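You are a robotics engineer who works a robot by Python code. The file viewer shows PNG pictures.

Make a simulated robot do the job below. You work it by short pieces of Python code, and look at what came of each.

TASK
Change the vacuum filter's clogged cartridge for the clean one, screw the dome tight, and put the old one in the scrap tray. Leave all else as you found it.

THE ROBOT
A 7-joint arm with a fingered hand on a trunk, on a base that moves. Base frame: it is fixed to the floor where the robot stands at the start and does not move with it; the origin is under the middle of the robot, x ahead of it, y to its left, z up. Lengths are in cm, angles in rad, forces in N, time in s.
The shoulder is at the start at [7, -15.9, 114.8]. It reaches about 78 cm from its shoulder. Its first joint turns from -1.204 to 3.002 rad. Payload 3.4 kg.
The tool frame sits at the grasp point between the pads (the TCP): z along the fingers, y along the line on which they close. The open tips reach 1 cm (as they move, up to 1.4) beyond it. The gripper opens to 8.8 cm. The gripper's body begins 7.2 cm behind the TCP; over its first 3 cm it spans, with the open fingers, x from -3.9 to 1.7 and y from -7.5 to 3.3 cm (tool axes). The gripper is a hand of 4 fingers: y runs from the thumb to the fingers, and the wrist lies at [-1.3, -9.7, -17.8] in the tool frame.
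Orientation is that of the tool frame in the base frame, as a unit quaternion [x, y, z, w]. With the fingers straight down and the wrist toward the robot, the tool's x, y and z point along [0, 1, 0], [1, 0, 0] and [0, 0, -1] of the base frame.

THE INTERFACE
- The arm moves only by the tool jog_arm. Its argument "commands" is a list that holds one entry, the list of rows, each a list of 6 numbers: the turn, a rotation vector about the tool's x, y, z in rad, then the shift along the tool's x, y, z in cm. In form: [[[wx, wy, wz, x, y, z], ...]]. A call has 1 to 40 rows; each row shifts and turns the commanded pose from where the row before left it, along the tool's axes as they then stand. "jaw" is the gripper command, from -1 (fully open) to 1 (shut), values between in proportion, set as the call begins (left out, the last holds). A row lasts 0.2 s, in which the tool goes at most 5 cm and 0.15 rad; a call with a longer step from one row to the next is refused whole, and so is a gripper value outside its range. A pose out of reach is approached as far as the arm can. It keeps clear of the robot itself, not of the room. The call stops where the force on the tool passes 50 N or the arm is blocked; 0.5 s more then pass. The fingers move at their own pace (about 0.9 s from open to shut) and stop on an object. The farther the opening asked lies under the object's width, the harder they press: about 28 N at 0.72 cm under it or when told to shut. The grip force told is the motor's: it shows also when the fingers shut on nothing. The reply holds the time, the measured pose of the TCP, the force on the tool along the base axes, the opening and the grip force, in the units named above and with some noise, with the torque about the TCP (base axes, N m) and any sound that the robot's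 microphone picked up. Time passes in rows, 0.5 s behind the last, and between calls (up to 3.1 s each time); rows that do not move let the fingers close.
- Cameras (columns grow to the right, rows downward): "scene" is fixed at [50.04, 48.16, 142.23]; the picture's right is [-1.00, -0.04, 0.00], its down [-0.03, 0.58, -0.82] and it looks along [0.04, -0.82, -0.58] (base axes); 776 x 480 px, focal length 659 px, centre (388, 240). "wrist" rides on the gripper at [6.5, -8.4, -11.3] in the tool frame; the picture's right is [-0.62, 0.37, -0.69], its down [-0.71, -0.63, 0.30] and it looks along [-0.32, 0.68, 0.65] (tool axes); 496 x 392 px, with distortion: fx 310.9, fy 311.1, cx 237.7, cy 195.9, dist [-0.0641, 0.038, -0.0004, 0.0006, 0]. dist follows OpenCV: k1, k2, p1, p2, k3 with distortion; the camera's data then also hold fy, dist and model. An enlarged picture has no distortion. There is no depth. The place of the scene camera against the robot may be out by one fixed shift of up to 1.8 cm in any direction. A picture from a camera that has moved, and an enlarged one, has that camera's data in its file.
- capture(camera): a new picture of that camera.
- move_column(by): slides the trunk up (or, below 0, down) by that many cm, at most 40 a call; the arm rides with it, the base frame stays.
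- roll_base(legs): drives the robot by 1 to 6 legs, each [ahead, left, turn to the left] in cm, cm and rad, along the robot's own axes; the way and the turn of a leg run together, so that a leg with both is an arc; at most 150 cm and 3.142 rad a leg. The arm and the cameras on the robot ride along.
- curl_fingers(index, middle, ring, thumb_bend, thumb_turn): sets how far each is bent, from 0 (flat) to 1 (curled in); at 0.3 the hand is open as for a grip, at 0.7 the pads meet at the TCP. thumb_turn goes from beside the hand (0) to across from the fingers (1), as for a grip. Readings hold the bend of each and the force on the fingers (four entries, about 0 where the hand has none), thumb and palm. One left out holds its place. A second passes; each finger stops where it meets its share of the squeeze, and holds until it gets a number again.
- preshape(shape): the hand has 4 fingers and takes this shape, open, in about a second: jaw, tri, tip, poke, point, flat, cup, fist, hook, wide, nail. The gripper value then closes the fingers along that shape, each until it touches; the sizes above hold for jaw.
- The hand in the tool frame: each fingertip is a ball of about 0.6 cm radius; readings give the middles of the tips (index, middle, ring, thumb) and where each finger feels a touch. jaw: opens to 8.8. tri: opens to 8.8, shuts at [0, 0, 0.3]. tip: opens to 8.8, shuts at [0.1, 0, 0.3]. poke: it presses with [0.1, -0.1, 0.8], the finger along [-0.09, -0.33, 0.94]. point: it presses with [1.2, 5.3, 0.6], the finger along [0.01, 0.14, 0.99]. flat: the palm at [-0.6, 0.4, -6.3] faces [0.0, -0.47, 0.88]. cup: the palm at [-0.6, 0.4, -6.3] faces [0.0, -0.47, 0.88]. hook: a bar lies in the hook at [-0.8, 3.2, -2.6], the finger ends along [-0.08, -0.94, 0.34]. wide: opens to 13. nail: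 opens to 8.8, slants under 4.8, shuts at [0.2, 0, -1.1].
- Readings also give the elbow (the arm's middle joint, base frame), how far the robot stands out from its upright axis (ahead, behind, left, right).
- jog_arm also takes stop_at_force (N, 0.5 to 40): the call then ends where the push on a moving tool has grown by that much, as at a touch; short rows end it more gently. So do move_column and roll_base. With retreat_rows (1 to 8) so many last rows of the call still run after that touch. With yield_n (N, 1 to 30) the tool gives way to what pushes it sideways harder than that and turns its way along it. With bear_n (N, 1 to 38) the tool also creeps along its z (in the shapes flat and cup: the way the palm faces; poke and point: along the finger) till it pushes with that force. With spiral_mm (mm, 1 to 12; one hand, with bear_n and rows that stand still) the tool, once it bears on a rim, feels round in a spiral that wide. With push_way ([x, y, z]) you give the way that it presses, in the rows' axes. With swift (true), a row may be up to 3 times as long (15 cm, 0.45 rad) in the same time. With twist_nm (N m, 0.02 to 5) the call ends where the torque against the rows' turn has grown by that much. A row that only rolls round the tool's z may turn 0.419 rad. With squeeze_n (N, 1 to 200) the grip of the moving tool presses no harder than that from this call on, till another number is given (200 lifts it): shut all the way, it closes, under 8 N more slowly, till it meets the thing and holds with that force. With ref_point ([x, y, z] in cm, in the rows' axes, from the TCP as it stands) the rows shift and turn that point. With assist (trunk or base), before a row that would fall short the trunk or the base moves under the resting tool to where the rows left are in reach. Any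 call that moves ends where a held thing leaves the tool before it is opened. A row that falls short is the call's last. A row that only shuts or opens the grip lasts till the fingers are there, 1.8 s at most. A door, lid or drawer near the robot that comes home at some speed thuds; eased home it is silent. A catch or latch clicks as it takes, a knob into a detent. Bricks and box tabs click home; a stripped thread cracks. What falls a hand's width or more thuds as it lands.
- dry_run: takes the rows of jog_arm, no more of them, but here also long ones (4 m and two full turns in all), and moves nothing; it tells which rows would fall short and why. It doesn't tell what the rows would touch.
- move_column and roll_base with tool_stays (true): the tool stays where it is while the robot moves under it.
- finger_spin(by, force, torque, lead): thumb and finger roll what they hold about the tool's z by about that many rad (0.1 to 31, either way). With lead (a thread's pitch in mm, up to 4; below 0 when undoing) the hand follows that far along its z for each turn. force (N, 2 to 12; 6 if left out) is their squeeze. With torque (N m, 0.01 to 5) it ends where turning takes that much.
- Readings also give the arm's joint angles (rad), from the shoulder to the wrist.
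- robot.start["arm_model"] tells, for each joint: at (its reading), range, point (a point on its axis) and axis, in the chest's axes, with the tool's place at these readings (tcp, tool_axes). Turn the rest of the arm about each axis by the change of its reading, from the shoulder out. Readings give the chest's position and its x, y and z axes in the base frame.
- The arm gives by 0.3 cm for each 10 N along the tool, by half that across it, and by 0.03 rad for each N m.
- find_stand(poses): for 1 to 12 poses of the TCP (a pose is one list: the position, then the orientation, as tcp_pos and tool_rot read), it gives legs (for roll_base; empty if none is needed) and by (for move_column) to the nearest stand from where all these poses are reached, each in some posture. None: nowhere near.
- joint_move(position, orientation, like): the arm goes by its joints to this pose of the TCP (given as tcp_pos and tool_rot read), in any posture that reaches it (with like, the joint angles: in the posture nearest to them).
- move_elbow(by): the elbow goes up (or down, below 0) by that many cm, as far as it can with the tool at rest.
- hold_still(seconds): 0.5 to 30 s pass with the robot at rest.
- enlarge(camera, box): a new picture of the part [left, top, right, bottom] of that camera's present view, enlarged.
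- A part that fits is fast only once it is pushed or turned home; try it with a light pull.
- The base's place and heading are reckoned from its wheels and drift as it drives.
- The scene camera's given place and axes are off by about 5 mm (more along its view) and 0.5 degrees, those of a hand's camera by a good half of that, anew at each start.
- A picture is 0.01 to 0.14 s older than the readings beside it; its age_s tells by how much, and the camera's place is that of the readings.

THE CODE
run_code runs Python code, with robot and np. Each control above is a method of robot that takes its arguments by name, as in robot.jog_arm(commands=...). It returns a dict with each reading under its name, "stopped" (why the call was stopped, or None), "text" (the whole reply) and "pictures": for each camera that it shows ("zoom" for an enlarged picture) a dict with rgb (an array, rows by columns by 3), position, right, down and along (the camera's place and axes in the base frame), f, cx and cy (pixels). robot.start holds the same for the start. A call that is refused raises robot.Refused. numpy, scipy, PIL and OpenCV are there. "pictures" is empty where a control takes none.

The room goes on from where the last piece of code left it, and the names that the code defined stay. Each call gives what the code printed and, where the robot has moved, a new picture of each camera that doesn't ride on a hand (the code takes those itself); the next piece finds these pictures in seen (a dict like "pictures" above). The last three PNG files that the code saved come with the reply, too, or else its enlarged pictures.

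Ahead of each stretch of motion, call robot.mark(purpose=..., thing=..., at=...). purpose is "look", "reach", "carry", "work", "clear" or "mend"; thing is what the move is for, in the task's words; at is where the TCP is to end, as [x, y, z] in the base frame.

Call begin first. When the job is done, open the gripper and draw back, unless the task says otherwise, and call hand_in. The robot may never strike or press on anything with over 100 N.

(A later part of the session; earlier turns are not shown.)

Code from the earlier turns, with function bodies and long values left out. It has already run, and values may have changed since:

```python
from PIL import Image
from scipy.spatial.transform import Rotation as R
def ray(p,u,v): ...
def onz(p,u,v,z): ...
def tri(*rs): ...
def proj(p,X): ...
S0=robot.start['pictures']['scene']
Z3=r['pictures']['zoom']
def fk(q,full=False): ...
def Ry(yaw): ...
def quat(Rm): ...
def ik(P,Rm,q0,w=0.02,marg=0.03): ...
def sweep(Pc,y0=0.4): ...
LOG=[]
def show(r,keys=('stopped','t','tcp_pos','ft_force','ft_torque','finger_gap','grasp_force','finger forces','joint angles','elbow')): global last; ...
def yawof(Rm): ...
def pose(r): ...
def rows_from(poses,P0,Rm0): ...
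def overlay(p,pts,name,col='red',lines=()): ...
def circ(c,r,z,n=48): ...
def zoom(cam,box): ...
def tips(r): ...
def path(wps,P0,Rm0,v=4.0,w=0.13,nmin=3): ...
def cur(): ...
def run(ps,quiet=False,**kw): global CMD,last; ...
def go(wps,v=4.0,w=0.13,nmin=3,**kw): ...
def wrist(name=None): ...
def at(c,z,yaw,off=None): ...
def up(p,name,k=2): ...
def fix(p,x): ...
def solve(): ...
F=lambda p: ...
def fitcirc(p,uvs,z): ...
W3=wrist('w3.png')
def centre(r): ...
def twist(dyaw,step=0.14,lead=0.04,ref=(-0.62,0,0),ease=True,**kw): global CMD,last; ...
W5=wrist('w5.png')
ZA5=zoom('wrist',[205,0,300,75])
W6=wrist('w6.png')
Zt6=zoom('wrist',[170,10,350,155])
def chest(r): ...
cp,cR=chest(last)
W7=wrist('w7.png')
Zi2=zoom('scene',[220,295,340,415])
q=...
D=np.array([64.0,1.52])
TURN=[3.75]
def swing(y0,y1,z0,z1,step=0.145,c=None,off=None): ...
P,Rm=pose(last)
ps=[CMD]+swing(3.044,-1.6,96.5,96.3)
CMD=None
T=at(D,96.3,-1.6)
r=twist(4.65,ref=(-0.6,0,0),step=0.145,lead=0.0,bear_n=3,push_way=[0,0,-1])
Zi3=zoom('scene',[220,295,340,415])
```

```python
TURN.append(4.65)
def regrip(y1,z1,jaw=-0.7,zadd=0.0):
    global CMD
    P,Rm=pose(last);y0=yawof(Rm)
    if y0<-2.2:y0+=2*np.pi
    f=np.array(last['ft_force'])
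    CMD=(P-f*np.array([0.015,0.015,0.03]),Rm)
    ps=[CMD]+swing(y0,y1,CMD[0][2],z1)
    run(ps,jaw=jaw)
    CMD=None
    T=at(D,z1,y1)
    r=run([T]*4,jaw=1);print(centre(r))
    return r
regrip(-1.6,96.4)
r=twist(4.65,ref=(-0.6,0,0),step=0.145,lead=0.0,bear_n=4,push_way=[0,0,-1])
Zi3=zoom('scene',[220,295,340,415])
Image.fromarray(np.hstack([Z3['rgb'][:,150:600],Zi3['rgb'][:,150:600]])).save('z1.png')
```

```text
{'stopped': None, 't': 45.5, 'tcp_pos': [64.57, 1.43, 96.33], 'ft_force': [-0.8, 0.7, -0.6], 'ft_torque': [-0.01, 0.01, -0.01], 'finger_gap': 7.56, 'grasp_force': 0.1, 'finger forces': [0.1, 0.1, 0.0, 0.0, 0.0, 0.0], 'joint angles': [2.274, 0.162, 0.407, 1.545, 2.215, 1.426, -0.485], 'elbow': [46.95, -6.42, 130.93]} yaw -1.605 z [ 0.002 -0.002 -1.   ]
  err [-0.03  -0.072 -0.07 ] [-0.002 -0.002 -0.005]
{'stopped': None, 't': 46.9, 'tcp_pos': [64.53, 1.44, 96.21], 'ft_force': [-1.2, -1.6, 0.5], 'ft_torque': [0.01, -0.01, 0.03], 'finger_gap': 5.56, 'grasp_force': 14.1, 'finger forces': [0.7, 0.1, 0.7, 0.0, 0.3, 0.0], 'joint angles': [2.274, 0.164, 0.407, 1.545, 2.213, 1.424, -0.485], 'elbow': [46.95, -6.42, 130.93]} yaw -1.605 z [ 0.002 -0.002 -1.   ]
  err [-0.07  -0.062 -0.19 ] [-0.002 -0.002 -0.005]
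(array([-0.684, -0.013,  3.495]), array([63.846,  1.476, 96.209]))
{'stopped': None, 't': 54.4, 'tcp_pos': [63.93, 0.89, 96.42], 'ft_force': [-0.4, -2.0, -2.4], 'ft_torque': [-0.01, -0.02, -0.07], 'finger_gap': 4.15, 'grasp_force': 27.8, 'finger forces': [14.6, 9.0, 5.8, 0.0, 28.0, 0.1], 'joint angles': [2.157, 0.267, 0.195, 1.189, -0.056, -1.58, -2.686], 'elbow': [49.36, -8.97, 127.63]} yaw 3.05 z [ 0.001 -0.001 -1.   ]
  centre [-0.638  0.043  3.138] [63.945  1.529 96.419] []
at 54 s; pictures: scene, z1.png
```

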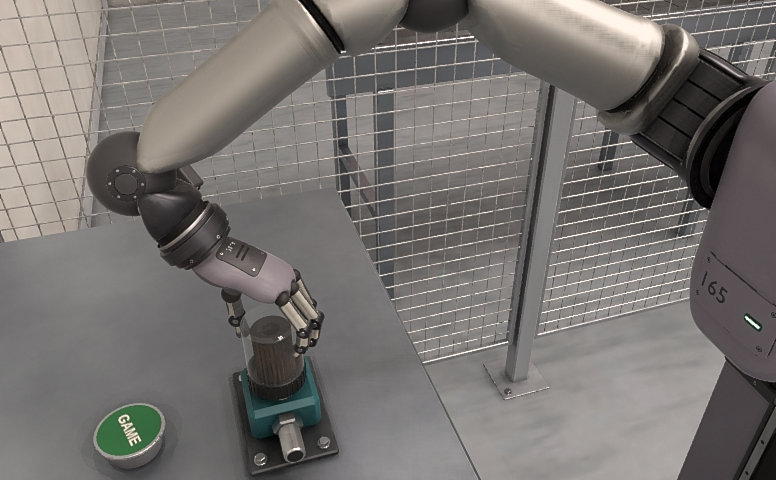

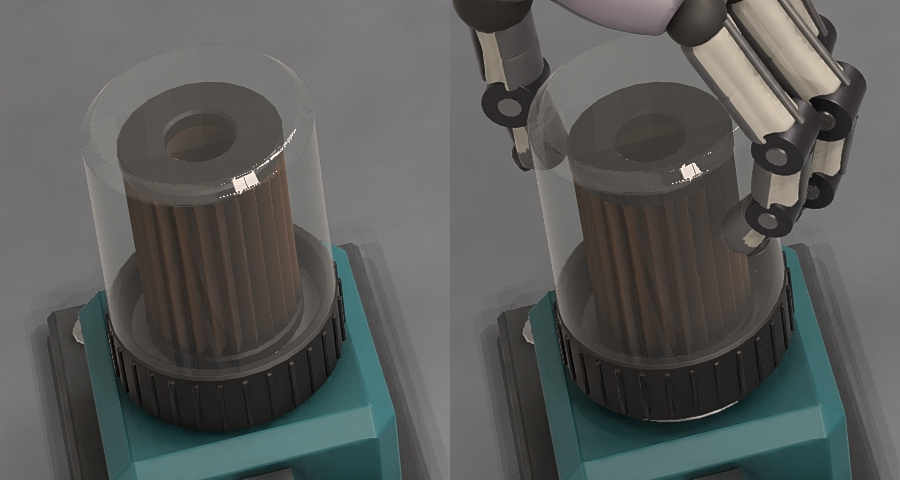

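```python
TURN.append(4.65)
print(robot.dry_run(commands=[[[0,0,0.145,0,0,0]]*32])['text'])
regrip(-1.6,96.5)
r=twist(4.65,ref=(-0.6,0,0),step=0.145,lead=0.0,bear_n=4,push_way=[0,0,-1])
print(r['text'])
Zi3=zoom('scene',[220,295,340,415])
Image.fromarray(np.hstack([Z3['rgb'][:,150:600],Zi3['rgb'][:,150:600]])).save('z1.png')
```

```text
every row is in reach
fingertips at the last pose, as now bent (base frame): [[64.4, -2.0, 96.2], [63.0, -2.2, 96.2], [61.6, -1.8, 96.5], [64.0, 4.0, 96.2]]
{'stopped': None, 't': 63.0, 'tcp_pos': [64.58, 1.47, 96.49], 'ft_force': [0.7, 0.1, 0.7], 'ft_torque': [-0.01, -0.03, -0.01], 'finger_gap': 7.43, 'grasp_force': 0.1, 'finger forces': [0.0, 0.0, 0.1, 0.0, 0.1, 0.0], 'joint angles': [2.299, 0.124, 0.358, 1.546, 2.267, 1.389, -0.522], 'elbow': [46.39, -5.4, 131.39]} yaw -1.601 z [ 0.002  0.004 -1.   ]
  err [-0.02  -0.032 -0.01 ] [ 0.004 -0.002 -0.001]
{'stopped': None, 't': 64.3, 'tcp_pos': [64.58, 1.45, 96.51], 'ft_force': [0.1, -0.5, 0.1], 'ft_torque': [-0.03, 0.02, -0.05], 'finger_gap': 5.19, 'grasp_force': 27.3, 'finger forces': [2.3, 1.7, 1.1, 0.0, 5.2, 0.0], 'joint angles': [2.295, 0.119, 0.358, 1.539, 2.267, 1.398, -0.522], 'elbow': [46.39, -5.66, 131.55]} yaw -1.601 z [ 0.002 -0.006 -1.   ]
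  err [-0.02  -0.052  0.01 ] [-0.006 -0.002 -0.001]
(array([-0.656,  0.073,  3.315]), array([63.922,  1.396, 96.509]))
{'stopped': None, 't': 71.8, 'tcp_pos': [63.92, 0.74, 96.62], 'ft_force': [-2.2, -1.7, -3.0], 'ft_torque': [-0.04, 0.01, -0.02], 'finger_gap': 4.09, 'grasp_force': 27.9, 'finger forces': [16.2, 9.8, 6.0, 0.0, 27.3, 0.1], 'joint angles': [2.155, 0.271, 0.204, 1.18, -0.066, -1.593, -2.683], 'elbow': [49.44, -8.9, 127.86]} yaw 3.05 z [-0.003 -0.006 -1.   ]
  centre [-0.857  0.042  3.193] [63.957  1.597 96.615] []
t: 71.8
tcp_pos: [63.92, 0.74, 96.62]
tool_rot: [-0.674, 0.739, -0.001, -0.003]
ft_force: [-2.2, -1.7, -3.0]
ft_torque: [-0.04, 0.01, -0.02]
finger_gap: 4.09
grasp_force: 27.9
shape: jaw
bend: [0.49, 0.46, 0.49, 0.55, 1.0]
finger forces: [16.2, 9.8, 6.0, 0.0, 27.3, 0.1]
fingertips: [[0.58, 2.89, 0.37], [-0.89, 3.24, 0.29], [-2.29, 2.86, -0.03], [-0.02, -3.04, 0.18]]
touch: [[0.4, 2.72, 0.29], [-0.76, 2.96, 0.32], [-2.07, 2.69, -0.02], [-0.07, -2.71, 0.21]]
joint angles: [2.155, 0.271, 0.204, 1.18, -0.066, -1.593, -2.683]
elbow: [49.44, -8.9, 127.86]
joints allow a turn about the tool's z of: [6.283, -0.873]
trunk travel left (down, up): [-77.2, 6.8]
robot x, y, heading: [12.54, 1.25, 0.363]
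stands out: [62.6, 25.7, 26.1, 30.9]
chest position: [12.61, 1.21, 115.15]
chest axes: [[0.9363, 0.3513, -0.0008], [-0.3513, 0.9363, 0.0013], [0.0012, -0.0009, 1.0]]
at 72 s; pictures: scene, z1.png
```

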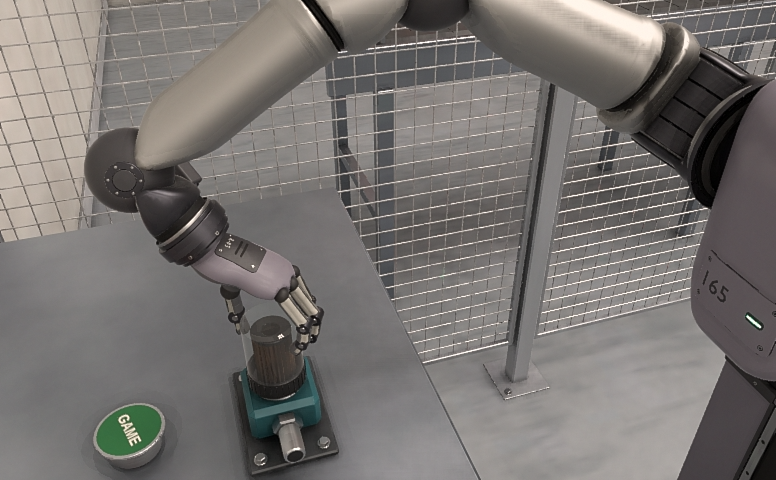

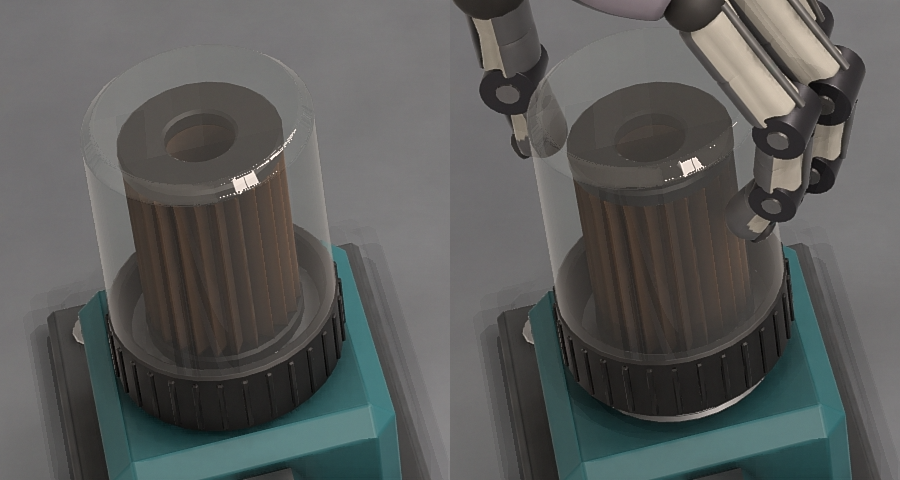

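```python
TURN.append(4.65)
regrip(-1.6,96.6)
r=twist(4.65,ref=(-0.6,0,0),step=0.145,lead=0.0,bear_n=4,push_way=[0,0,-1])
print(r['text'])
Zi3=zoom('scene',[220,295,340,415])
Image.fromarray(np.hstack([Z3['rgb'][:,150:600],Zi3['rgb'][:,150:600]])).save('z1.png')
```

```text
{'stopped': None, 't': 80.8, 'tcp_pos': [64.73, 1.55, 96.81], 'ft_force': [0.2, 0.1, -0.1], 'ft_torque': [0.0, -0.02, 0.0], 'finger_gap': 7.54, 'grasp_force': 0.0, 'finger forces': [0.0, 0.0, 0.0, 0.0, 0.0, 0.0], 'joint angles': [2.306, 0.101, 0.339, 1.536, 2.292, 1.388, -0.538], 'elbow': [46.32, -5.22, 132.03]} yaw -1.603 z [ 0.004 -0.004 -1.   ]
  err [0.13  0.048 0.21 ] [-0.004 -0.004 -0.003]
{'stopped': None, 't': 82.2, 'tcp_pos': [64.52, 1.38, 96.52], 'ft_force': [0.1, -1.3, -0.3], 'ft_torque': [0.02, -0.01, 0.01], 'finger_gap': 5.47, 'grasp_force': 23.8, 'finger forces': [0.9, 0.4, 1.3, 0.1, 1.8, 0.1], 'joint angles': [2.307, 0.105, 0.339, 1.548, 2.29, 1.379, -0.531], 'elbow': [46.3, -5.11, 131.45]} yaw -1.603 z [ 0.002 -0.002 -1.   ]
  err [-0.08  -0.122 -0.08 ] [-0.002 -0.002 -0.003]
(array([-0.507, -0.029,  3.414]), array([64.015,  1.425, 96.519]))
{'stopped': None, 't': 89.7, 'tcp_pos': [63.89, 0.94, 99.87], 'ft_force': [0.0, 0.4, -0.7], 'ft_torque': [-0.02, -0.03, 0.0], 'finger_gap': 4.15, 'grasp_force': 28.1, 'finger forces': [15.5, 8.4, 7.1, 0.0, 27.7, 0.0], 'joint angles': [2.215, 0.288, 0.225, 1.182, -0.073, -1.651, -2.658], 'elbow': [48.9, -9.6, 129.17]} yaw 3.051 z [-0.004  0.004 -1.   ]
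  centre [-0.57  -0.068  3.119] [64.009  1.501 99.872] []
t: 89.7
tcp_pos: [63.89, 0.94, 99.87]
tool_rot: [-0.674, 0.738, 0.003, 0.0]
ft_force: [0.0, 0.4, -0.7]
ft_torque: [-0.02, -0.03, 0.0]
finger_gap: 4.15
grasp_force: 28.1
shape: jaw
bend: [0.49, 0.47, 0.51, 0.55, 1.0]
finger forces: [15.5, 8.4, 7.1, 0.0, 27.7, 0.0]
fingertips: [[0.44, 2.89, 0.3], [-0.92, 3.02, 0.33], [-2.25, 2.64, 0.01], [0.02, -3.13, 0.28]]
touch: [[0.45, 2.66, 0.27], [-1.0, 2.74, 0.3], [-2.07, 2.52, 0.02], [-0.06, -2.75, 0.28]]
joint angles: [2.215, 0.288, 0.225, 1.182, -0.073, -1.651, -2.658]
elbow: [48.9, -9.6, 129.17]
joints allow a turn about the tool's z of: [2.967, -0.873]
trunk travel left (down, up): [-77.3, 6.7]
robot x, y, heading: [12.54, 1.25, 0.363]
stands out: [62.5, 25.7, 26.1, 30.9]
chest position: [12.61, 1.25, 115.19]
chest axes: [[0.9362, 0.3514, -0.001], [-0.3514, 0.9362, 0.001], [0.0013, -0.0006, 1.0]]
at 90 s; pictures: scene, z1.png
```

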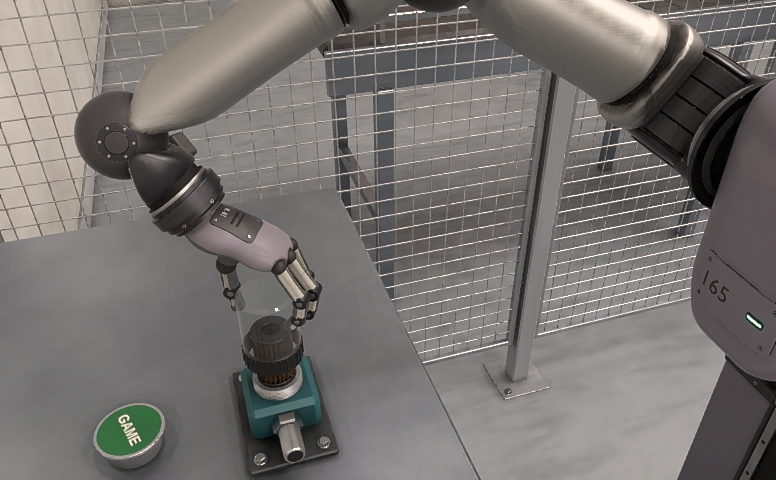

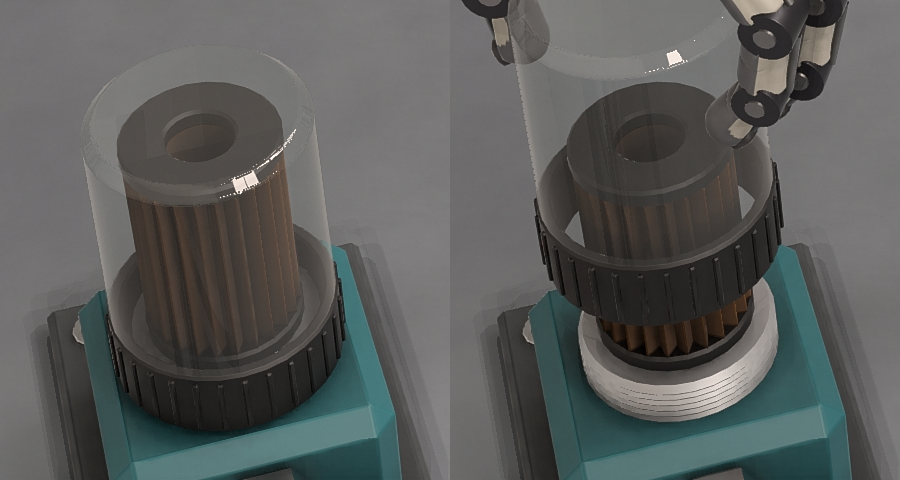

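```python
W9=wrist();Zneck=Zi3
nT=np.array([np.cos(0.363),np.sin(0.363)]);tT=np.array([-nT[1],nT[0]])
SP=D-18*tT
print(SP)
CMD=None
wps=[at(D,105.5,3.05),at(D-8*tT,105.5,2.2),at(SP,99,1.2),at(SP,92.6,0.8)]
ps=path(wps,*cur(),v=2.5,w=0.14)
print(len(ps),robot.dry_run(commands=[rows_from(ps,*cur())])['text'])
robot.mark(purpose='carry',thing='the dome',at=at(SP,91.1,0.8)[0].tolist())
r=run(ps)
W10=wrist('w10.png')
Zs=zoom('scene',[170,170,370,400]);Image.fromarray(Zs['rgb']).save('z1.png')
```

```text
[ 70.391 -15.307]
21 every row is in reach
fingertips at the last pose, as now bent (base frame): [[71.6, -12.5, 92.3], [72.9, -13.4, 92.3], [73.5, -14.6, 92.6], [67.7, -17.1, 92.3]]
{'stopped': None, 't': 94.5, 'tcp_pos': [69.98, -15.01, 92.68], 'ft_force': [0.5, 0.8, -1.0], 'ft_torque': [0.02, 0.02, -0.02], 'finger_gap': 4.16, 'grasp_force': 28.1, 'finger forces': [15.0, 8.9, 6.2, 0.0, 27.5, 0.1], 'joint angles': [2.608, 0.717, -0.318, 1.738, 0.55, -0.393, -1.667], 'elbow': [43.27, -24.63, 131.22]} yaw 0.798 z [ 0.002 -0.001 -1.   ]
  err [ 0.019 -0.121  0.08 ] [-0.001 -0.002 -0.002]
at 94 s; pictures: scene, w10.png, z1.png
```

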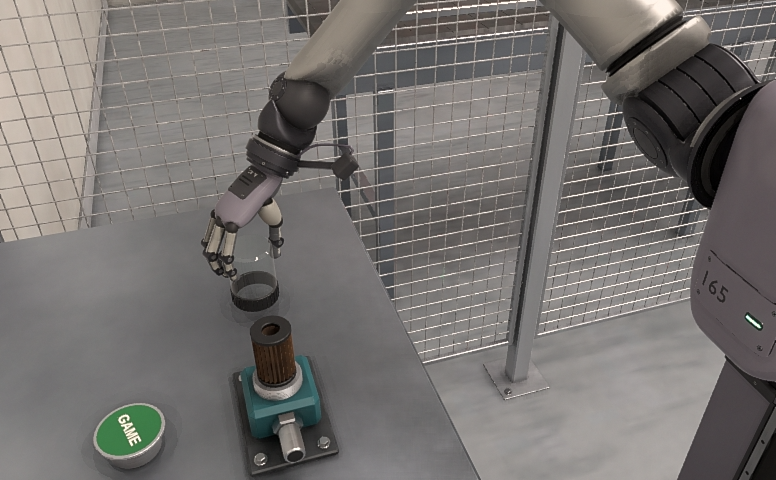

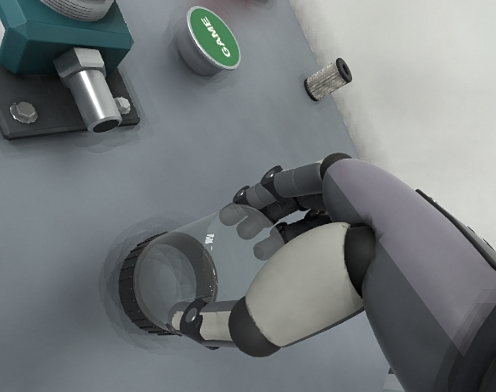

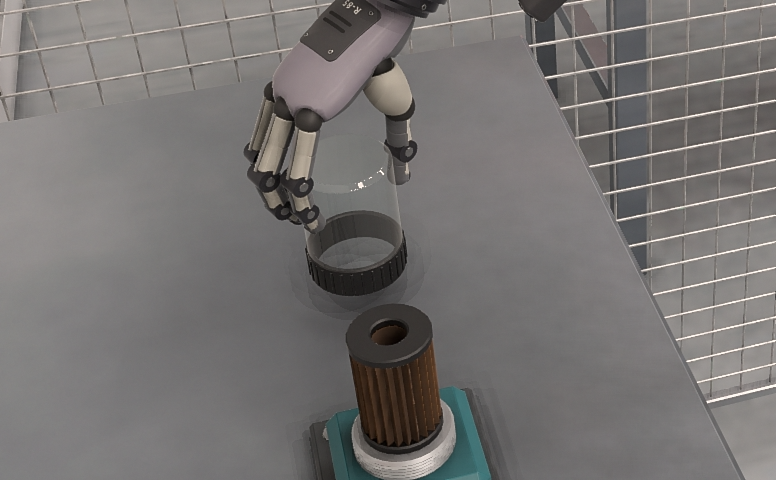

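```python
Zc10=zoom('wrist',[290,45,370,110]);up(Zc10,'z1.png')
def down(dz,step=0.3,**kw):
    P,Rm=cur();n=int(np.ceil(abs(dz)/step))
    return run([(P+np.array([0,0,-dz*(i+1)/n]),Rm) for i in range(n)],**kw)
r=down(2.6,step=0.3,stop_at_force=3)
print(r['text']);print(centre(r))
W11=wrist('w11.png')
```

```text
{'stopped': "stopped in row 8: the force on the tool changed by as much as was asked; the commanded pose now lies on the row's line, as far along as the tool got", 't': 96.6, 'tcp_pos': [69.94, -15.06, 90.99], 'ft_force': [0.5, -0.5, 1.4], 'ft_torque': [-0.01, -0.03, -0.03], 'finger_gap': 4.16, 'grasp_force': 28.5, 'finger forces': [15.2, 8.9, 6.5, 0.0, 27.7, 0.1], 'joint angles': [2.566, 0.759, -0.284, 1.726, 0.539, -0.363, -1.688], 'elbow': [43.57, -25.02, 130.08]} yaw 0.798 z [ 0.002 -0.001 -1.   ]
  err [-0.021 -0.171  0.99 ] [-0.001 -0.002 -0.002]
t: 96.6
tcp_pos: [69.94, -15.06, 90.99]
tool_rot: [0.377, 0.926, 0.0, 0.001]
ft_force: [0.5, -0.5, 1.4]
ft_torque: [-0.01, -0.03, -0.03]
finger_gap: 4.16
grasp_force: 28.5
shape: jaw
bend: [0.49, 0.47, 0.51, 0.55, 1.0]
finger forces: [15.2, 8.9, 6.5, 0.0, 27.7, 0.1]
fingertips: [[0.44, 2.89, 0.3], [-0.87, 3.11, 0.28], [-2.25, 2.64, 0.01], [-0.03, -3.1, 0.31]]
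touch: [[0.48, 2.57, 0.32], [-0.77, 2.9, 0.33], [-2.21, 2.49, 0.11], [-0.02, -2.74, 0.36]]
joint angles: [2.566, 0.759, -0.284, 1.726, 0.539, -0.363, -1.688]
elbow: [43.57, -25.02, 130.08]
joints allow a turn about the tool's z of: [6.283, -2.269]
trunk travel left (down, up): [-77.2, 6.8]
robot x, y, heading: [12.54, 1.25, 0.363]
stands out: [54.1, 25.7, 26.1, 45.7]
chest position: [12.47, 1.08, 114.99]
chest axes: [[0.9362, 0.3514, -0.0003], [-0.3514, 0.9362, 0.0017], [0.0009, -0.0014, 1.0]]
stopped in row 8: the force on the tool changed by as much as was asked; the commanded pose now lies on the row's line, as far along as the tool got
(array([-0.693, -0.032,  3.138]), array([ 70.414, -15.567,  90.991]))
at 97 s; pictures: scene, z1.png, w11.png
```

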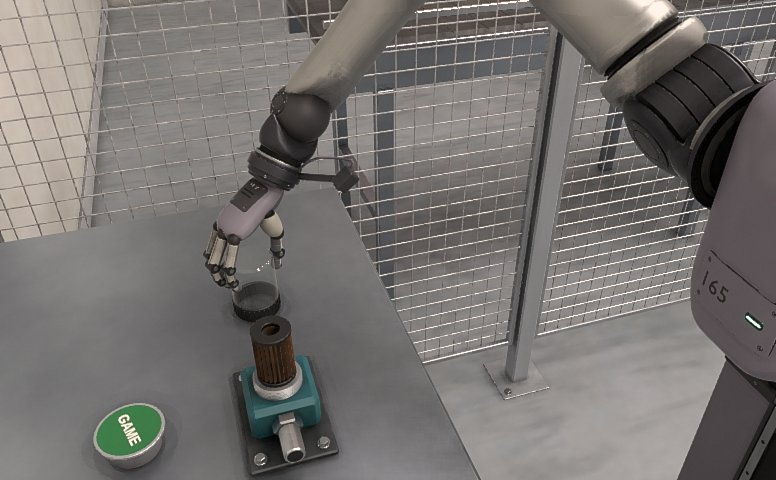

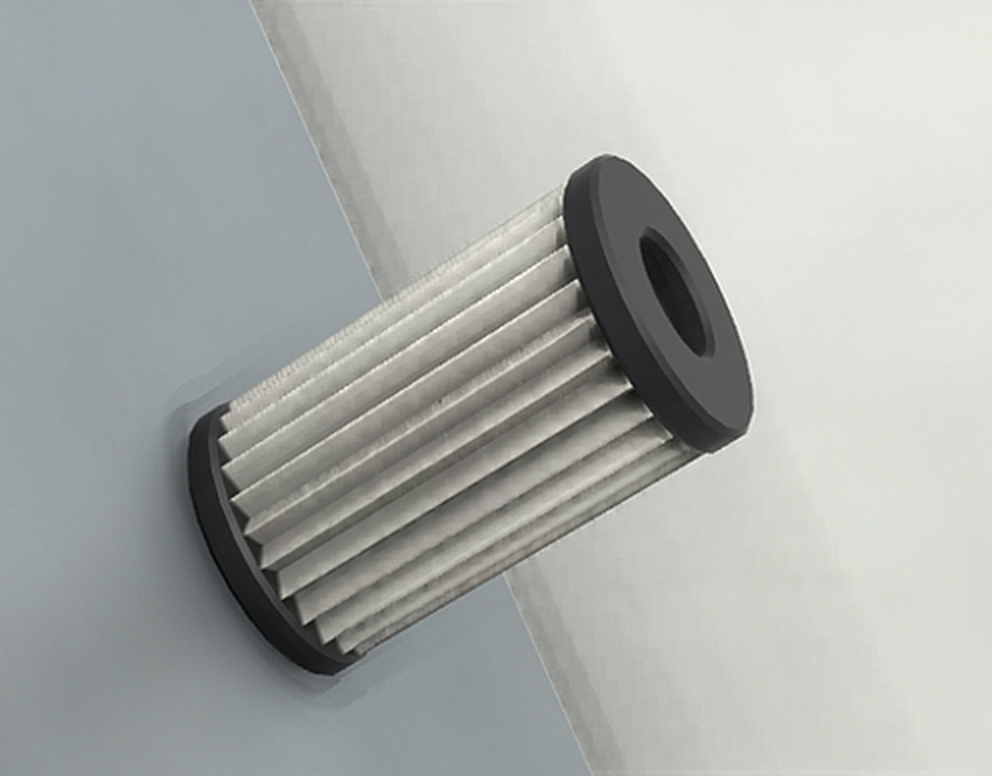

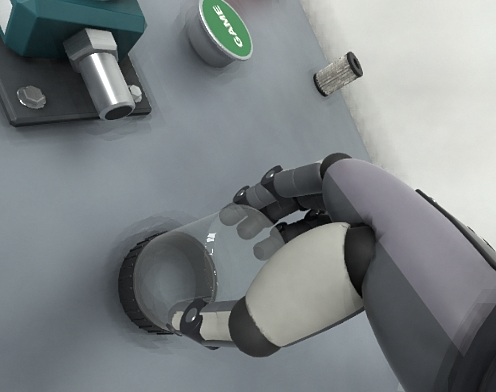

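```python
ZT=85.1
B0=np.array([12.54,1.25])
def rb(X):X=np.array(X)[:2]-B0;return np.array([X@nT,X@tT])
print('back edge',[rb(onz(F(W10),u,v,ZT)) for u,v in[(289,0),(354,150)]],[rb(onz(F(W6),u,v,ZT)) for u,v in[(281,0),(332,140)]])
print('front edge',[rb(onz(F(S0),u,v,ZT)) for u,v in[(335,188),(480,478)]],[rb(onz(F(W7),u,v,ZT)) for u,v in[(0,30),(200,140)]])
top5=ray(F(ZA5),318,27);top10=ray(F(Zc10),677/2,293/2)
print('clean top',tri(top5,top10))
print('clean base',fitcirc(F(Zc10),np.array([(203,415),(188,465),(200,540),(245,620),(300,665),(335,674)])/2,ZT))
for z in(91,91.5,92):print(z,onz(F(Zc10),677/2,293/2,z),onz(F(ZA5),318,27,z))
print('column, scene');
for z in (60,70,80,90):print(z,rb(onz(F(S0),678,480,z)),rb(onz(F(S0),722,362,z+10)),rb(onz(F(S0),692,275,z+20)))
print('column, wrist')
for z in (60,70,80,85):print(z,[rb(onz(F(W7),u,v,z)) for u,v in[(112,92),(128,100),(178,128),(197,138)]])
cp,cR=chest(last)
CL=np.array([102.4,11.5]);TR=np.array([88.2,32.0])
for yw in(0.36,):
    print(robot.find_stand(poses=[list(at(CL,90,yw)[0])+quat(Ry(yw)),list(at(CL,97,yw)[0])+quat(Ry(yw)),list(at(TR,90.5,0.7)[0])+quat(Ry(0.7))])['text'])
Zw=zoom('wrist',[270,0,400,170]);up(Zw,'z1.png')
```

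```text
back edge [array([96.579, -3.375]), array([ 94.687, -33.95 ])] [array([97.199, 27.228]), array([95.813, -5.156])]
front edge [array([ 31.661, -61.941]), array([31.416, -4.27 ])] [array([ 31.864, -32.033]), array([ 31.269, -13.396])]
clean top (array([102.323,  11.562,  91.401]), [np.float64(0.08697954397541292), np.float64(0.08697954397542539)])
clean base (array([102.232,  11.591]), np.float64(1.974), np.float64(0.083))
91 [103.354  12.262  91.   ] [103.719  11.642  91.   ]
91.5 [101.694  11.177  91.5  ] [102.303  11.552  91.5  ]
92 [100.034  10.092  92.   ] [100.887  11.461  92.   ]
column, scene
60 [ -3.556 -10.803] [-15.603 -20.42 ] [-14.219 -29.211]
70 [ 3.176 -5.765] [ -6.235 -13.326] [ -3.547 -19.523]
80 [ 9.909 -0.727] [ 3.133 -6.231] [ 7.124 -9.835]
90 [16.641  4.31 ] [12.501  0.864] [17.796 -0.147]
column, wrist
60 [array([  8.894, -18.403]), array([  8.617, -15.174]), array([ 8.375, -3.481]), array([8.095, 1.617])]
70 [array([ 17.948, -20.382]), array([ 17.729, -17.825]), array([17.537, -8.565]), array([17.315, -4.528])]
80 [array([ 27.002, -22.361]), array([ 26.84 , -20.476]), array([ 26.699, -13.65 ]), array([ 26.535, -10.674])]
85 [array([ 31.529, -23.35 ]), array([ 31.396, -21.801]), array([ 31.28 , -16.192]), array([ 31.146, -13.747])]
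legs: [[30.0, -7.5, 0.0]]
by: 0.0
at 97 s; pictures: scene, z1.png
```

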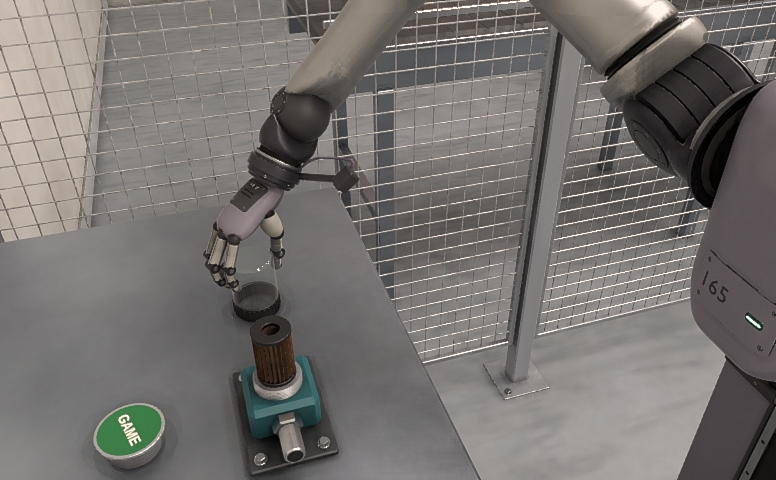

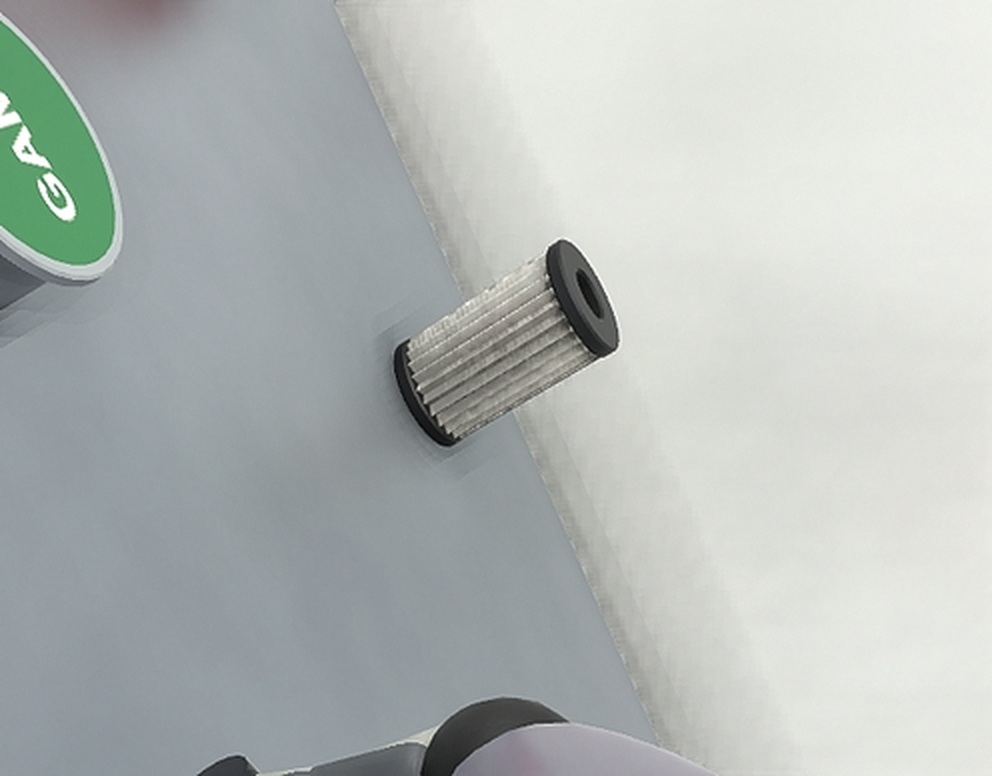

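```python
CL=np.array([102.28,11.58])
Sn=robot.capture(camera='scene')['pictures']['scene']
X,e=tri(ray(F(Sn),753,322),ray(F(W7),418,7));print('LED',rb(X),X[2],e)
for uv in[(692,275),(700,320),(725,358),(750,380),(776,388)]:
    print(uv,[(z,rb(onz(F(Sn),*uv,z))) for z in(85,90,95,100)])
def tilted(c,z,yaw,tilt,off=(-0.5,0,0)):
    Rm=Ry(yaw)@R.from_rotvec([-tilt,0,0]).as_matrix()
    return np.array([c[0],c[1],z])-Rm@np.array(off,float),Rm
print(tilted(CL,90,0.36,0.3)[1])
CMD=None
for a in(14,16,18,20,22):
    for tl in(0,0.2):
        ps=[at(D,104,0.6),tilted(TR-a*nT,98,0.6,tl),tilted(TR-a*nT,90.5,0.6,tl),tilted(CL-a*nT,97,0.3,tl),tilted(CL-a*nT,90,0.3,tl)]
        print(a,tl,robot.dry_run(commands=[rows_from(ps,*cur())])['text'].split('fingertips')[0][:400])
```

```text
LED [12.585  2.089] 105.93182053852095 [np.float64(0.19568343262630372), np.float64(0.19568343262632495)]
(692, 275) [(85, array([ -8.883, -24.367])), (90, array([ -3.547, -19.523])), (95, array([  1.788, -14.679])), (100, array([ 7.124, -9.835]))]
(700, 320) [(85, array([ -3.918, -16.538])), (90, array([  0.976, -12.39 ])), (95, array([ 5.871, -8.242])), (100, array([10.765, -4.094]))]
(725, 358) [(85, array([ -2.323, -10.196])), (90, array([ 2.43 , -6.612])), (95, array([ 7.182, -3.027])), (100, array([11.935,  0.557]))]
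(750, 380) [(85, array([-2.606, -6.52 ])), (90, array([ 2.171, -3.262])), (95, array([ 6.949, -0.004])), (100, array([11.727,  3.253]))]
(776, 388) [(85, array([-4.474, -4.669])), (90, array([ 0.47 , -1.575])), (95, array([5.414, 1.518])), (100, array([10.358,  4.611]))]
[[-0.352  0.894  0.277]
 [ 0.936  0.337  0.104]
 [ 0.     0.296 -0.955]]
14 0 would fall short: row 5 (row 5: the arm is stretched; short by 1.2 cm and 0.0 rad; the last pose is in reach with the trunk moved by -5.0 cm; with assist the robot looks for a place from which the rows are in reach)

14 0.2 every row is in reach

16 0 every row is in reach

16 0.2 every row is in reach

18 0 every row is in reach

18 0.2 every row is in reach

20 0 every row is in reach

20 0.2 every row is in reach

22 0 every row is in reach

22 0.2 every row is in reach
at 97 s; pictures: scene
```

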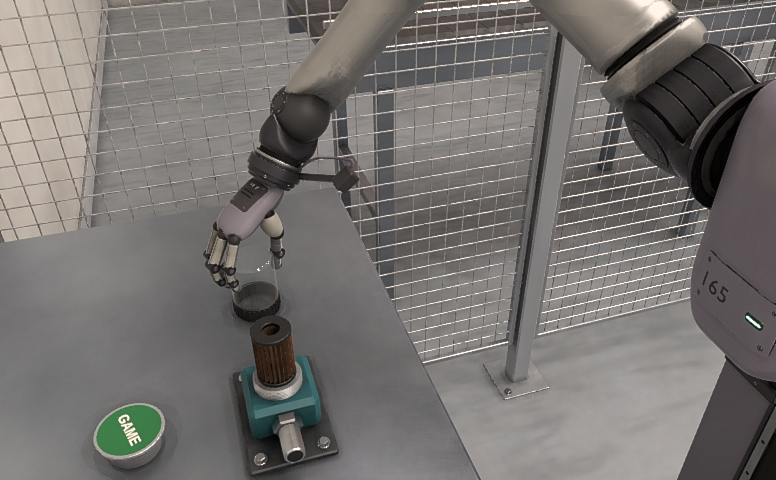

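```python
SPm=np.array([70.37,-15.50]);ZDG=91.0
CMD=None
P,Rm=cur()
robot.mark(purpose='clear',thing='the dome',at=[P[0],P[1],96.0])
r=run([(P,Rm),(P,Rm)]+path([(P+[0,0,4.5],Rm)],P,Rm,v=2.5,nmin=3),jaw=-0.7)
Zdome=zoom('scene',[215,235,305,330]);Image.fromarray(Zdome['rgb']).save('z1.png')
OC=np.array([-0.5,0,0])
YC=0.55
robot.mark(purpose='reach',thing='the clogged cartridge',at=at(D,96.3,YC,OC)[0].tolist())
r=go([at(D-8*tT,101,0.65,OC),at(D,100.5,YC,OC),at(D,96.3,YC,OC)],v=2.5,jaw=-0.5)
W12=wrist('w12.png');R12=last
Zo=zoom('wrist',[90,190,300,356]);overlay(F(Zo),[],'z2.png',lines=[circ(D,2.0,97.5),circ(D,2.0,91.3)])
```

```text
{'stopped': None, 't': 99.1, 'tcp_pos': [69.93, -14.89, 95.59], 'ft_force': [-0.2, -0.1, 0.6], 'ft_torque': [0.02, -0.02, 0.0], 'finger_gap': 7.3, 'grasp_force': 0.1, 'finger forces': [0.0, 0.0, 0.1, 0.0, 0.0, 0.0], 'joint angles': [2.674, 0.656, -0.358, 1.745, 0.531, -0.449, -1.604], 'elbow': [42.0, -23.37, 132.92]} yaw 0.798 z [ 0.002 -0.001 -1.   ]
  err [-0.01  0.17  0.1 ] [0. 0. 0.]
{'stopped': None, 't': 102.1, 'tcp_pos': [63.71, 1.96, 96.31], 'ft_force': [0.8, -0.3, 1.0], 'ft_torque': [0.02, 0.01, 0.0], 'finger_gap': 6.7, 'grasp_force': 0.1, 'finger forces': [0.0, 0.0, 0.0, 0.0, 0.1, 0.1], 'joint angles': [2.676, 0.403, 0.04, 2.15, 0.773, 0.143, -1.262], 'elbow': [41.82, -16.42, 136.76]} yaw 0.551 z [-0.002  0.005 -1.   ]
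  err [-0.029  0.014  0.01 ] [0.005 0.002 0.001]
at 102 s; pictures: scene, z1.png, w12.png, z2.png
```

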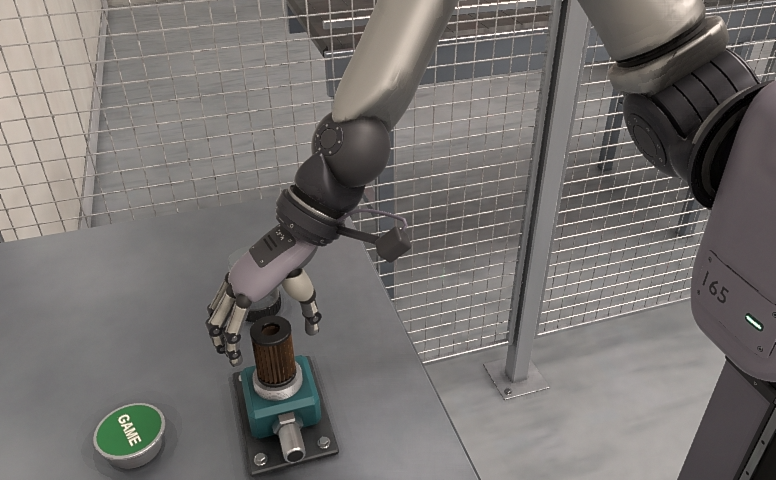

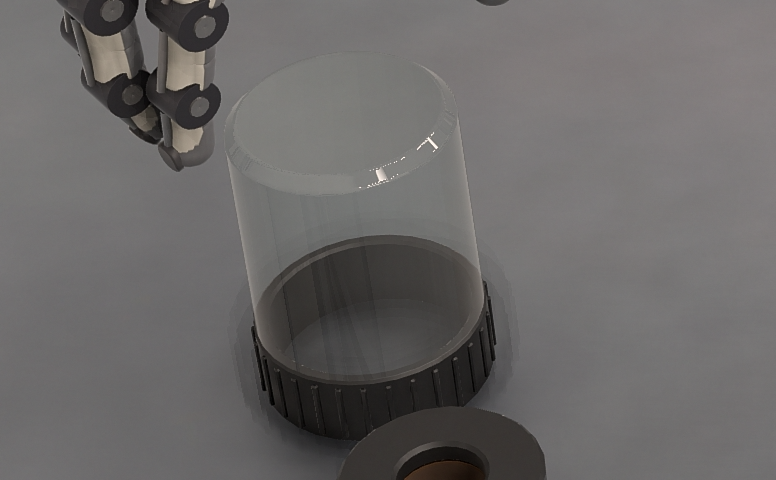

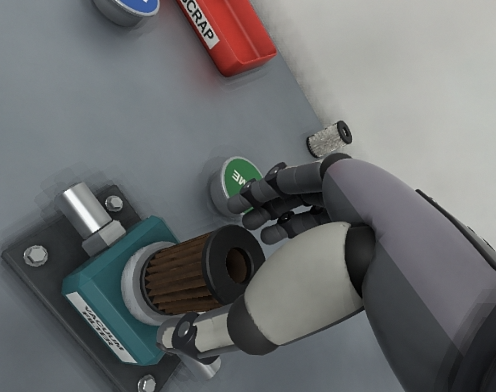

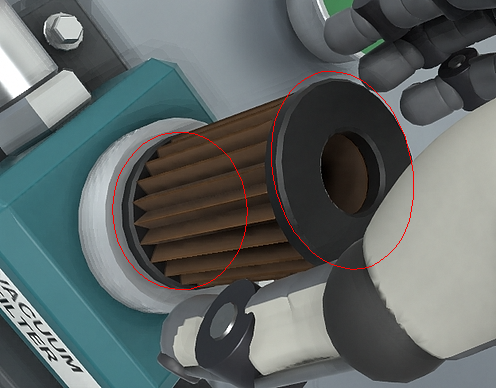

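```python
T=cur()
r=run([T]*5,jaw=1,squeeze_n=16);print(centre(r),r['fingertips'])
Rold=r;Zold=zoom('wrist',[90,190,300,356]);Zold_s=zoom('scene',[220,295,340,415])
robot.mark(purpose='work',thing='the clogged cartridge',at=(T[0]+[0,0,5]).tolist())
r=down(-5.0,step=0.5,stop_at_force=20);print(r['text'])
Zo2=zoom('wrist',[90,190,300,356]);Zs2=zoom('scene',[220,280,340,415])
Image.fromarray(np.hstack([Zold['rgb'],Zo2['rgb']])).save('z1.png');Image.fromarray(Zs2['rgb']).save('z2.png')
```

```text
{'stopped': None, 't': 104.8, 'tcp_pos': [63.76, 1.99, 96.31], 'ft_force': [1.5, 0.0, 0.0], 'ft_torque': [0.01, -0.03, 0.01], 'finger_gap': 2.75, 'grasp_force': 10.9, 'finger forces': [5.9, 3.9, 2.1, 0.0, 10.1, 0.1], 'joint angles': [2.676, 0.405, 0.04, 2.15, 0.771, 0.145, -1.262], 'elbow': [41.63, -16.48, 136.54]} yaw 0.551 z [ 0.001  0.006 -1.   ]
  err [0.021 0.044 0.01 ] [ 0.006 -0.001  0.001]
(array([-0.744, -0.141,  2.284]), array([64.03 ,  1.282, 96.306])) [[0.48, 1.77, 0.38], [-0.89, 2.16, 0.25], [-2.31, 1.35, -0.04], [0.09, -2.27, 0.34]]
{'stopped': None, 't': 107.4, 'tcp_pos': [63.72, 1.98, 101.31], 'ft_force': [-0.4, -0.9, -0.4], 'ft_torque': [0.0, 0.02, 0.02], 'finger_gap': 2.75, 'grasp_force': 11.2, 'finger forces': [5.5, 3.9, 1.9, 0.0, 10.6, 0.0], 'joint angles': [2.82, 0.192, -0.063, 2.138, 0.843, -0.08, -1.187], 'elbow': [36.95, -12.6, 140.24]} yaw 0.551 z [-0.002  0.005 -1.   ]
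  err [-0.019  0.034  0.01 ] [0.005 0.002 0.001]
t: 107.4
tcp_pos: [63.72, 1.98, 101.31]
tool_rot: [0.488, 0.873, 0.002, -0.002]
ft_force: [-0.4, -0.9, -0.4]
ft_torque: [0.0, 0.02, 0.02]
finger_gap: 2.75
grasp_force: 11.2
shape: jaw
bend: [0.6, 0.57, 0.63, 0.55, 1.0]
finger forces: [5.5, 3.9, 1.9, 0.0, 10.6, 0.0]
fingertips: [[0.55, 1.71, 0.34], [-0.89, 2.16, 0.25], [-2.31, 1.35, -0.04], [-0.05, -2.3, 0.23]]
touch: [[0.32, 1.43, 0.36], [-0.93, 1.7, 0.35], [-1.92, 1.22, 0.04], [-0.12, -1.92, 0.27]]
joint angles: [2.82, 0.192, -0.063, 2.138, 0.843, -0.08, -1.187]
elbow: [36.95, -12.6, 140.24]
joints allow a turn about the tool's z of: [0.349, -3.491]
trunk travel left (down, up): [-77.2, 6.8]
robot x, y, heading: [12.54, 1.25, 0.363]
stands out: [53.7, 25.7, 26.1, 26.8]
chest position: [12.44, 1.3, 114.95]
chest axes: [[0.9362, 0.3514, -0.0004], [-0.3514, 0.9362, 0.0009], [0.0007, -0.0007, 1.0]]
at 107 s; pictures: scene, z1.png, z2.png
```

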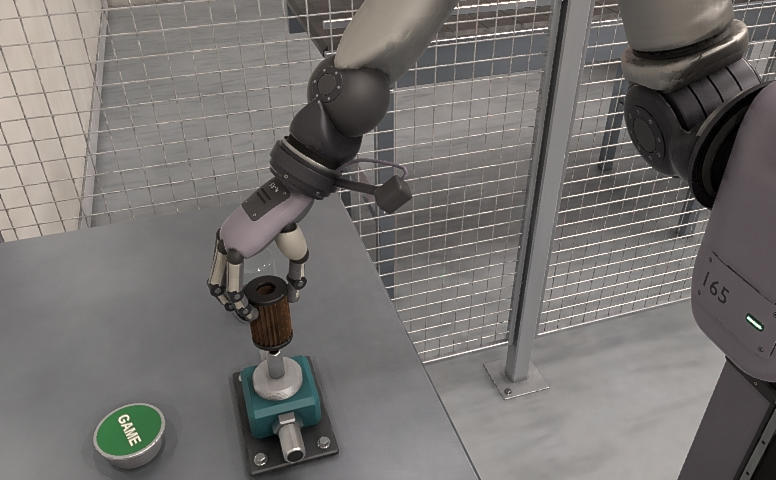

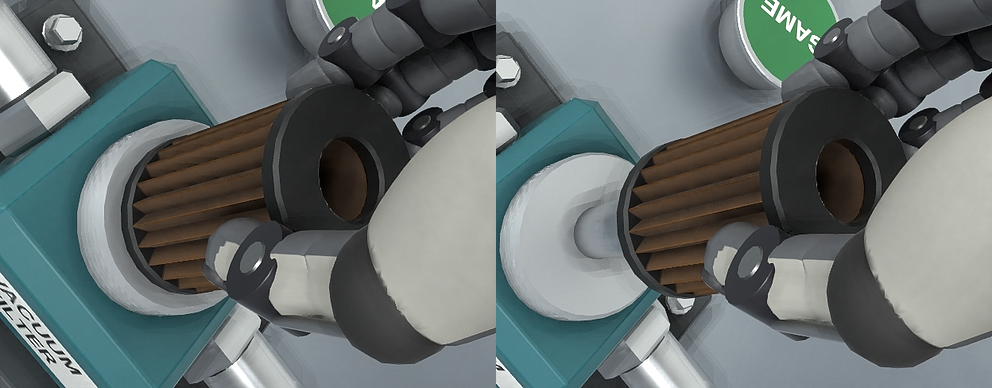

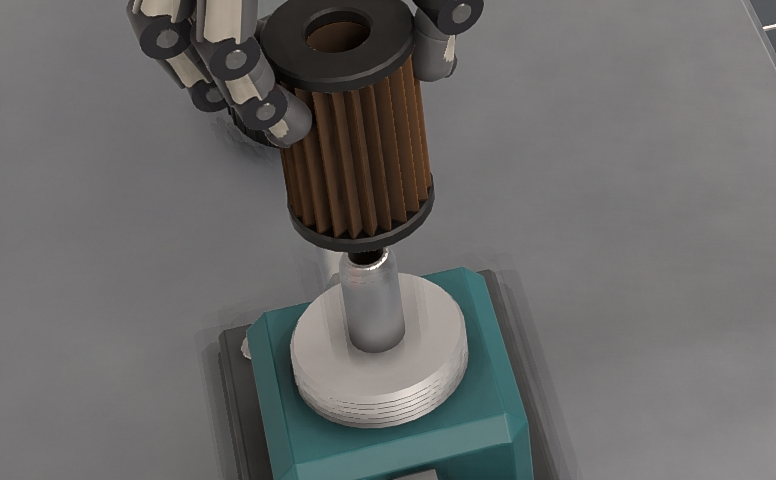

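```python
for a,b in[((330,138),(277,54)),((290,133),(224,75))]:
    print(tri(ray(F(W6),*a),ray(F(W12),*b)))
robot.mark(purpose='carry',thing='the clogged cartridge',at=[88,32,90.5])
r=robot.roll_base(legs=[[18,0,0]]);CMD=None;show(r);print(r['text'])
W13=wrist('w13.png');R13=r
```

```text
(array([94.251, 24.885, 89.229]), [np.float64(0.01694727502868447), np.float64(0.016947275028704707)])
(array([74.752, 15.452, 93.659]), [np.float64(0.6895282790748818), np.float64(0.689528279074896)])
{'stopped': "stopped in leg 1: the robot was blocked (the scanner: something stands in the base's way); the commanded pose is now the measured one", 't': 113.4, 'tcp_pos': [77.52, 6.87, 101.34], 'ft_force': [0.3, 0.0, -1.5], 'ft_torque': [0.0, 0.0, 0.01], 'finger_gap': 2.69, 'grasp_force': 10.9, 'finger forces': [6.5, 3.6, 1.6, 0.0, 10.7, 0.0], 'joint angles': [2.82, 0.192, -0.063, 2.138, 0.843, -0.08, -1.187], 'elbow': [51.07, -7.28, 140.07]} yaw 0.551 z [-0.002  0.005 -1.   ]
t: 113.4
tcp_pos: [77.52, 6.87, 101.34]
tool_rot: [0.488, 0.873, 0.002, -0.002]
ft_force: [0.3, 0.0, -1.5]
ft_torque: [0.0, 0.0, 0.01]
finger_gap: 2.69
grasp_force: 10.9
shape: jaw
bend: [0.6, 0.57, 0.64, 0.56, 1.0]
finger forces: [6.5, 3.6, 1.6, 0.0, 10.7, 0.0]
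fingertips: [[0.55, 1.71, 0.34], [-0.89, 2.0, 0.31], [-2.29, 1.3, 0.06], [-0.01, -2.4, 0.32]]
touch: [[0.3, 1.37, 0.25], [-0.84, 1.6, 0.32], [-1.93, 1.09, -0.01], [-0.05, -2.0, 0.38]]
joint angles: [2.82, 0.192, -0.063, 2.138, 0.843, -0.08, -1.187]
elbow: [51.07, -7.28, 140.07]
trunk travel left (down, up): [-77.2, 6.8]
robot x, y, heading: [26.07, 6.43, 0.362]
stands out: [53.6, 25.9, 26.2, 26.9]
chest position: [26.39, 6.32, 115.04]
chest axes: [[0.9367, 0.3502, -0.0004], [-0.3502, 0.9367, 0.001], [0.0007, -0.0008, 1.0]]
stops so far: 1
stopped in leg 1: the robot was blocked (the scanner: something stands in the base's way); the commanded pose is now the measured one
at 113 s; pictures: scene, w13.png
```

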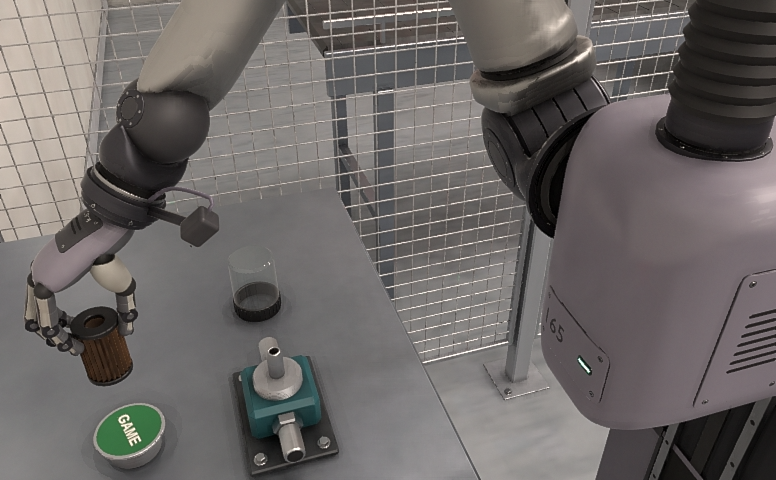

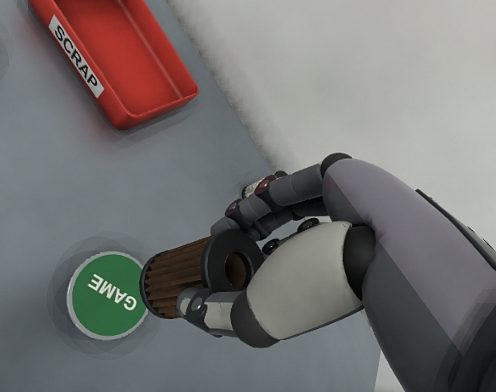

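```python
print('game',onz(F(W13),107,294,88.4),onz(F(W3),76,79,88.4),onz(F(W5),188,127,88.4),onz(F(S0),130,430,88.4))
Zt13=zoom('wrist',[20,0,220,158]);up(Zt13,'z1.png')
Zsp=zoom('scene',[232,325,322,410]);Image.fromarray(Zsp['rgb']).save('z2.png')
Zh13=zoom('scene',[10,270,170,400]);overlay(F(Zh13),tips(last),'z3.png')
for z in(88,88.5,89,89.5):
    print(z,[rb(onz(F(Zt6),u/2,v/2,z)) for u,v in[(497,136),(712,250),(857,683),(675,675)]],[rb(onz(F(W13),u,v,z)) for u,v in[(199,93),(130,114)]])
```

```text
game [77.527  6.609 88.4  ] [78.068  6.992 88.4  ] [77.487  6.903 88.4  ] [77.961  6.943 88.4  ]
88 [array([77.002, 10.261]), array([88.942,  9.66 ]), array([87.613, -6.209]), array([76.135, -6.265])] [array([86.808, -6.692]), array([75.261, -6.036])]
88.5 [array([76.007,  9.58 ]), array([87.645,  8.995]), array([86.349, -6.474]), array([75.161, -6.528])] [array([86.144, -6.823]), array([74.828, -6.181])]
89 [array([75.011,  8.899]), array([86.348,  8.329]), array([85.086, -6.739]), array([74.187, -6.792])] [array([85.479, -6.954]), array([74.395, -6.325])]
89.5 [array([74.015,  8.218]), array([85.05 ,  7.663]), array([83.822, -7.004]), array([73.213, -7.056])] [array([84.815, -7.085]), array([73.962, -6.469])]
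at 113 s; pictures: z1.png, z2.png, z3.png
```

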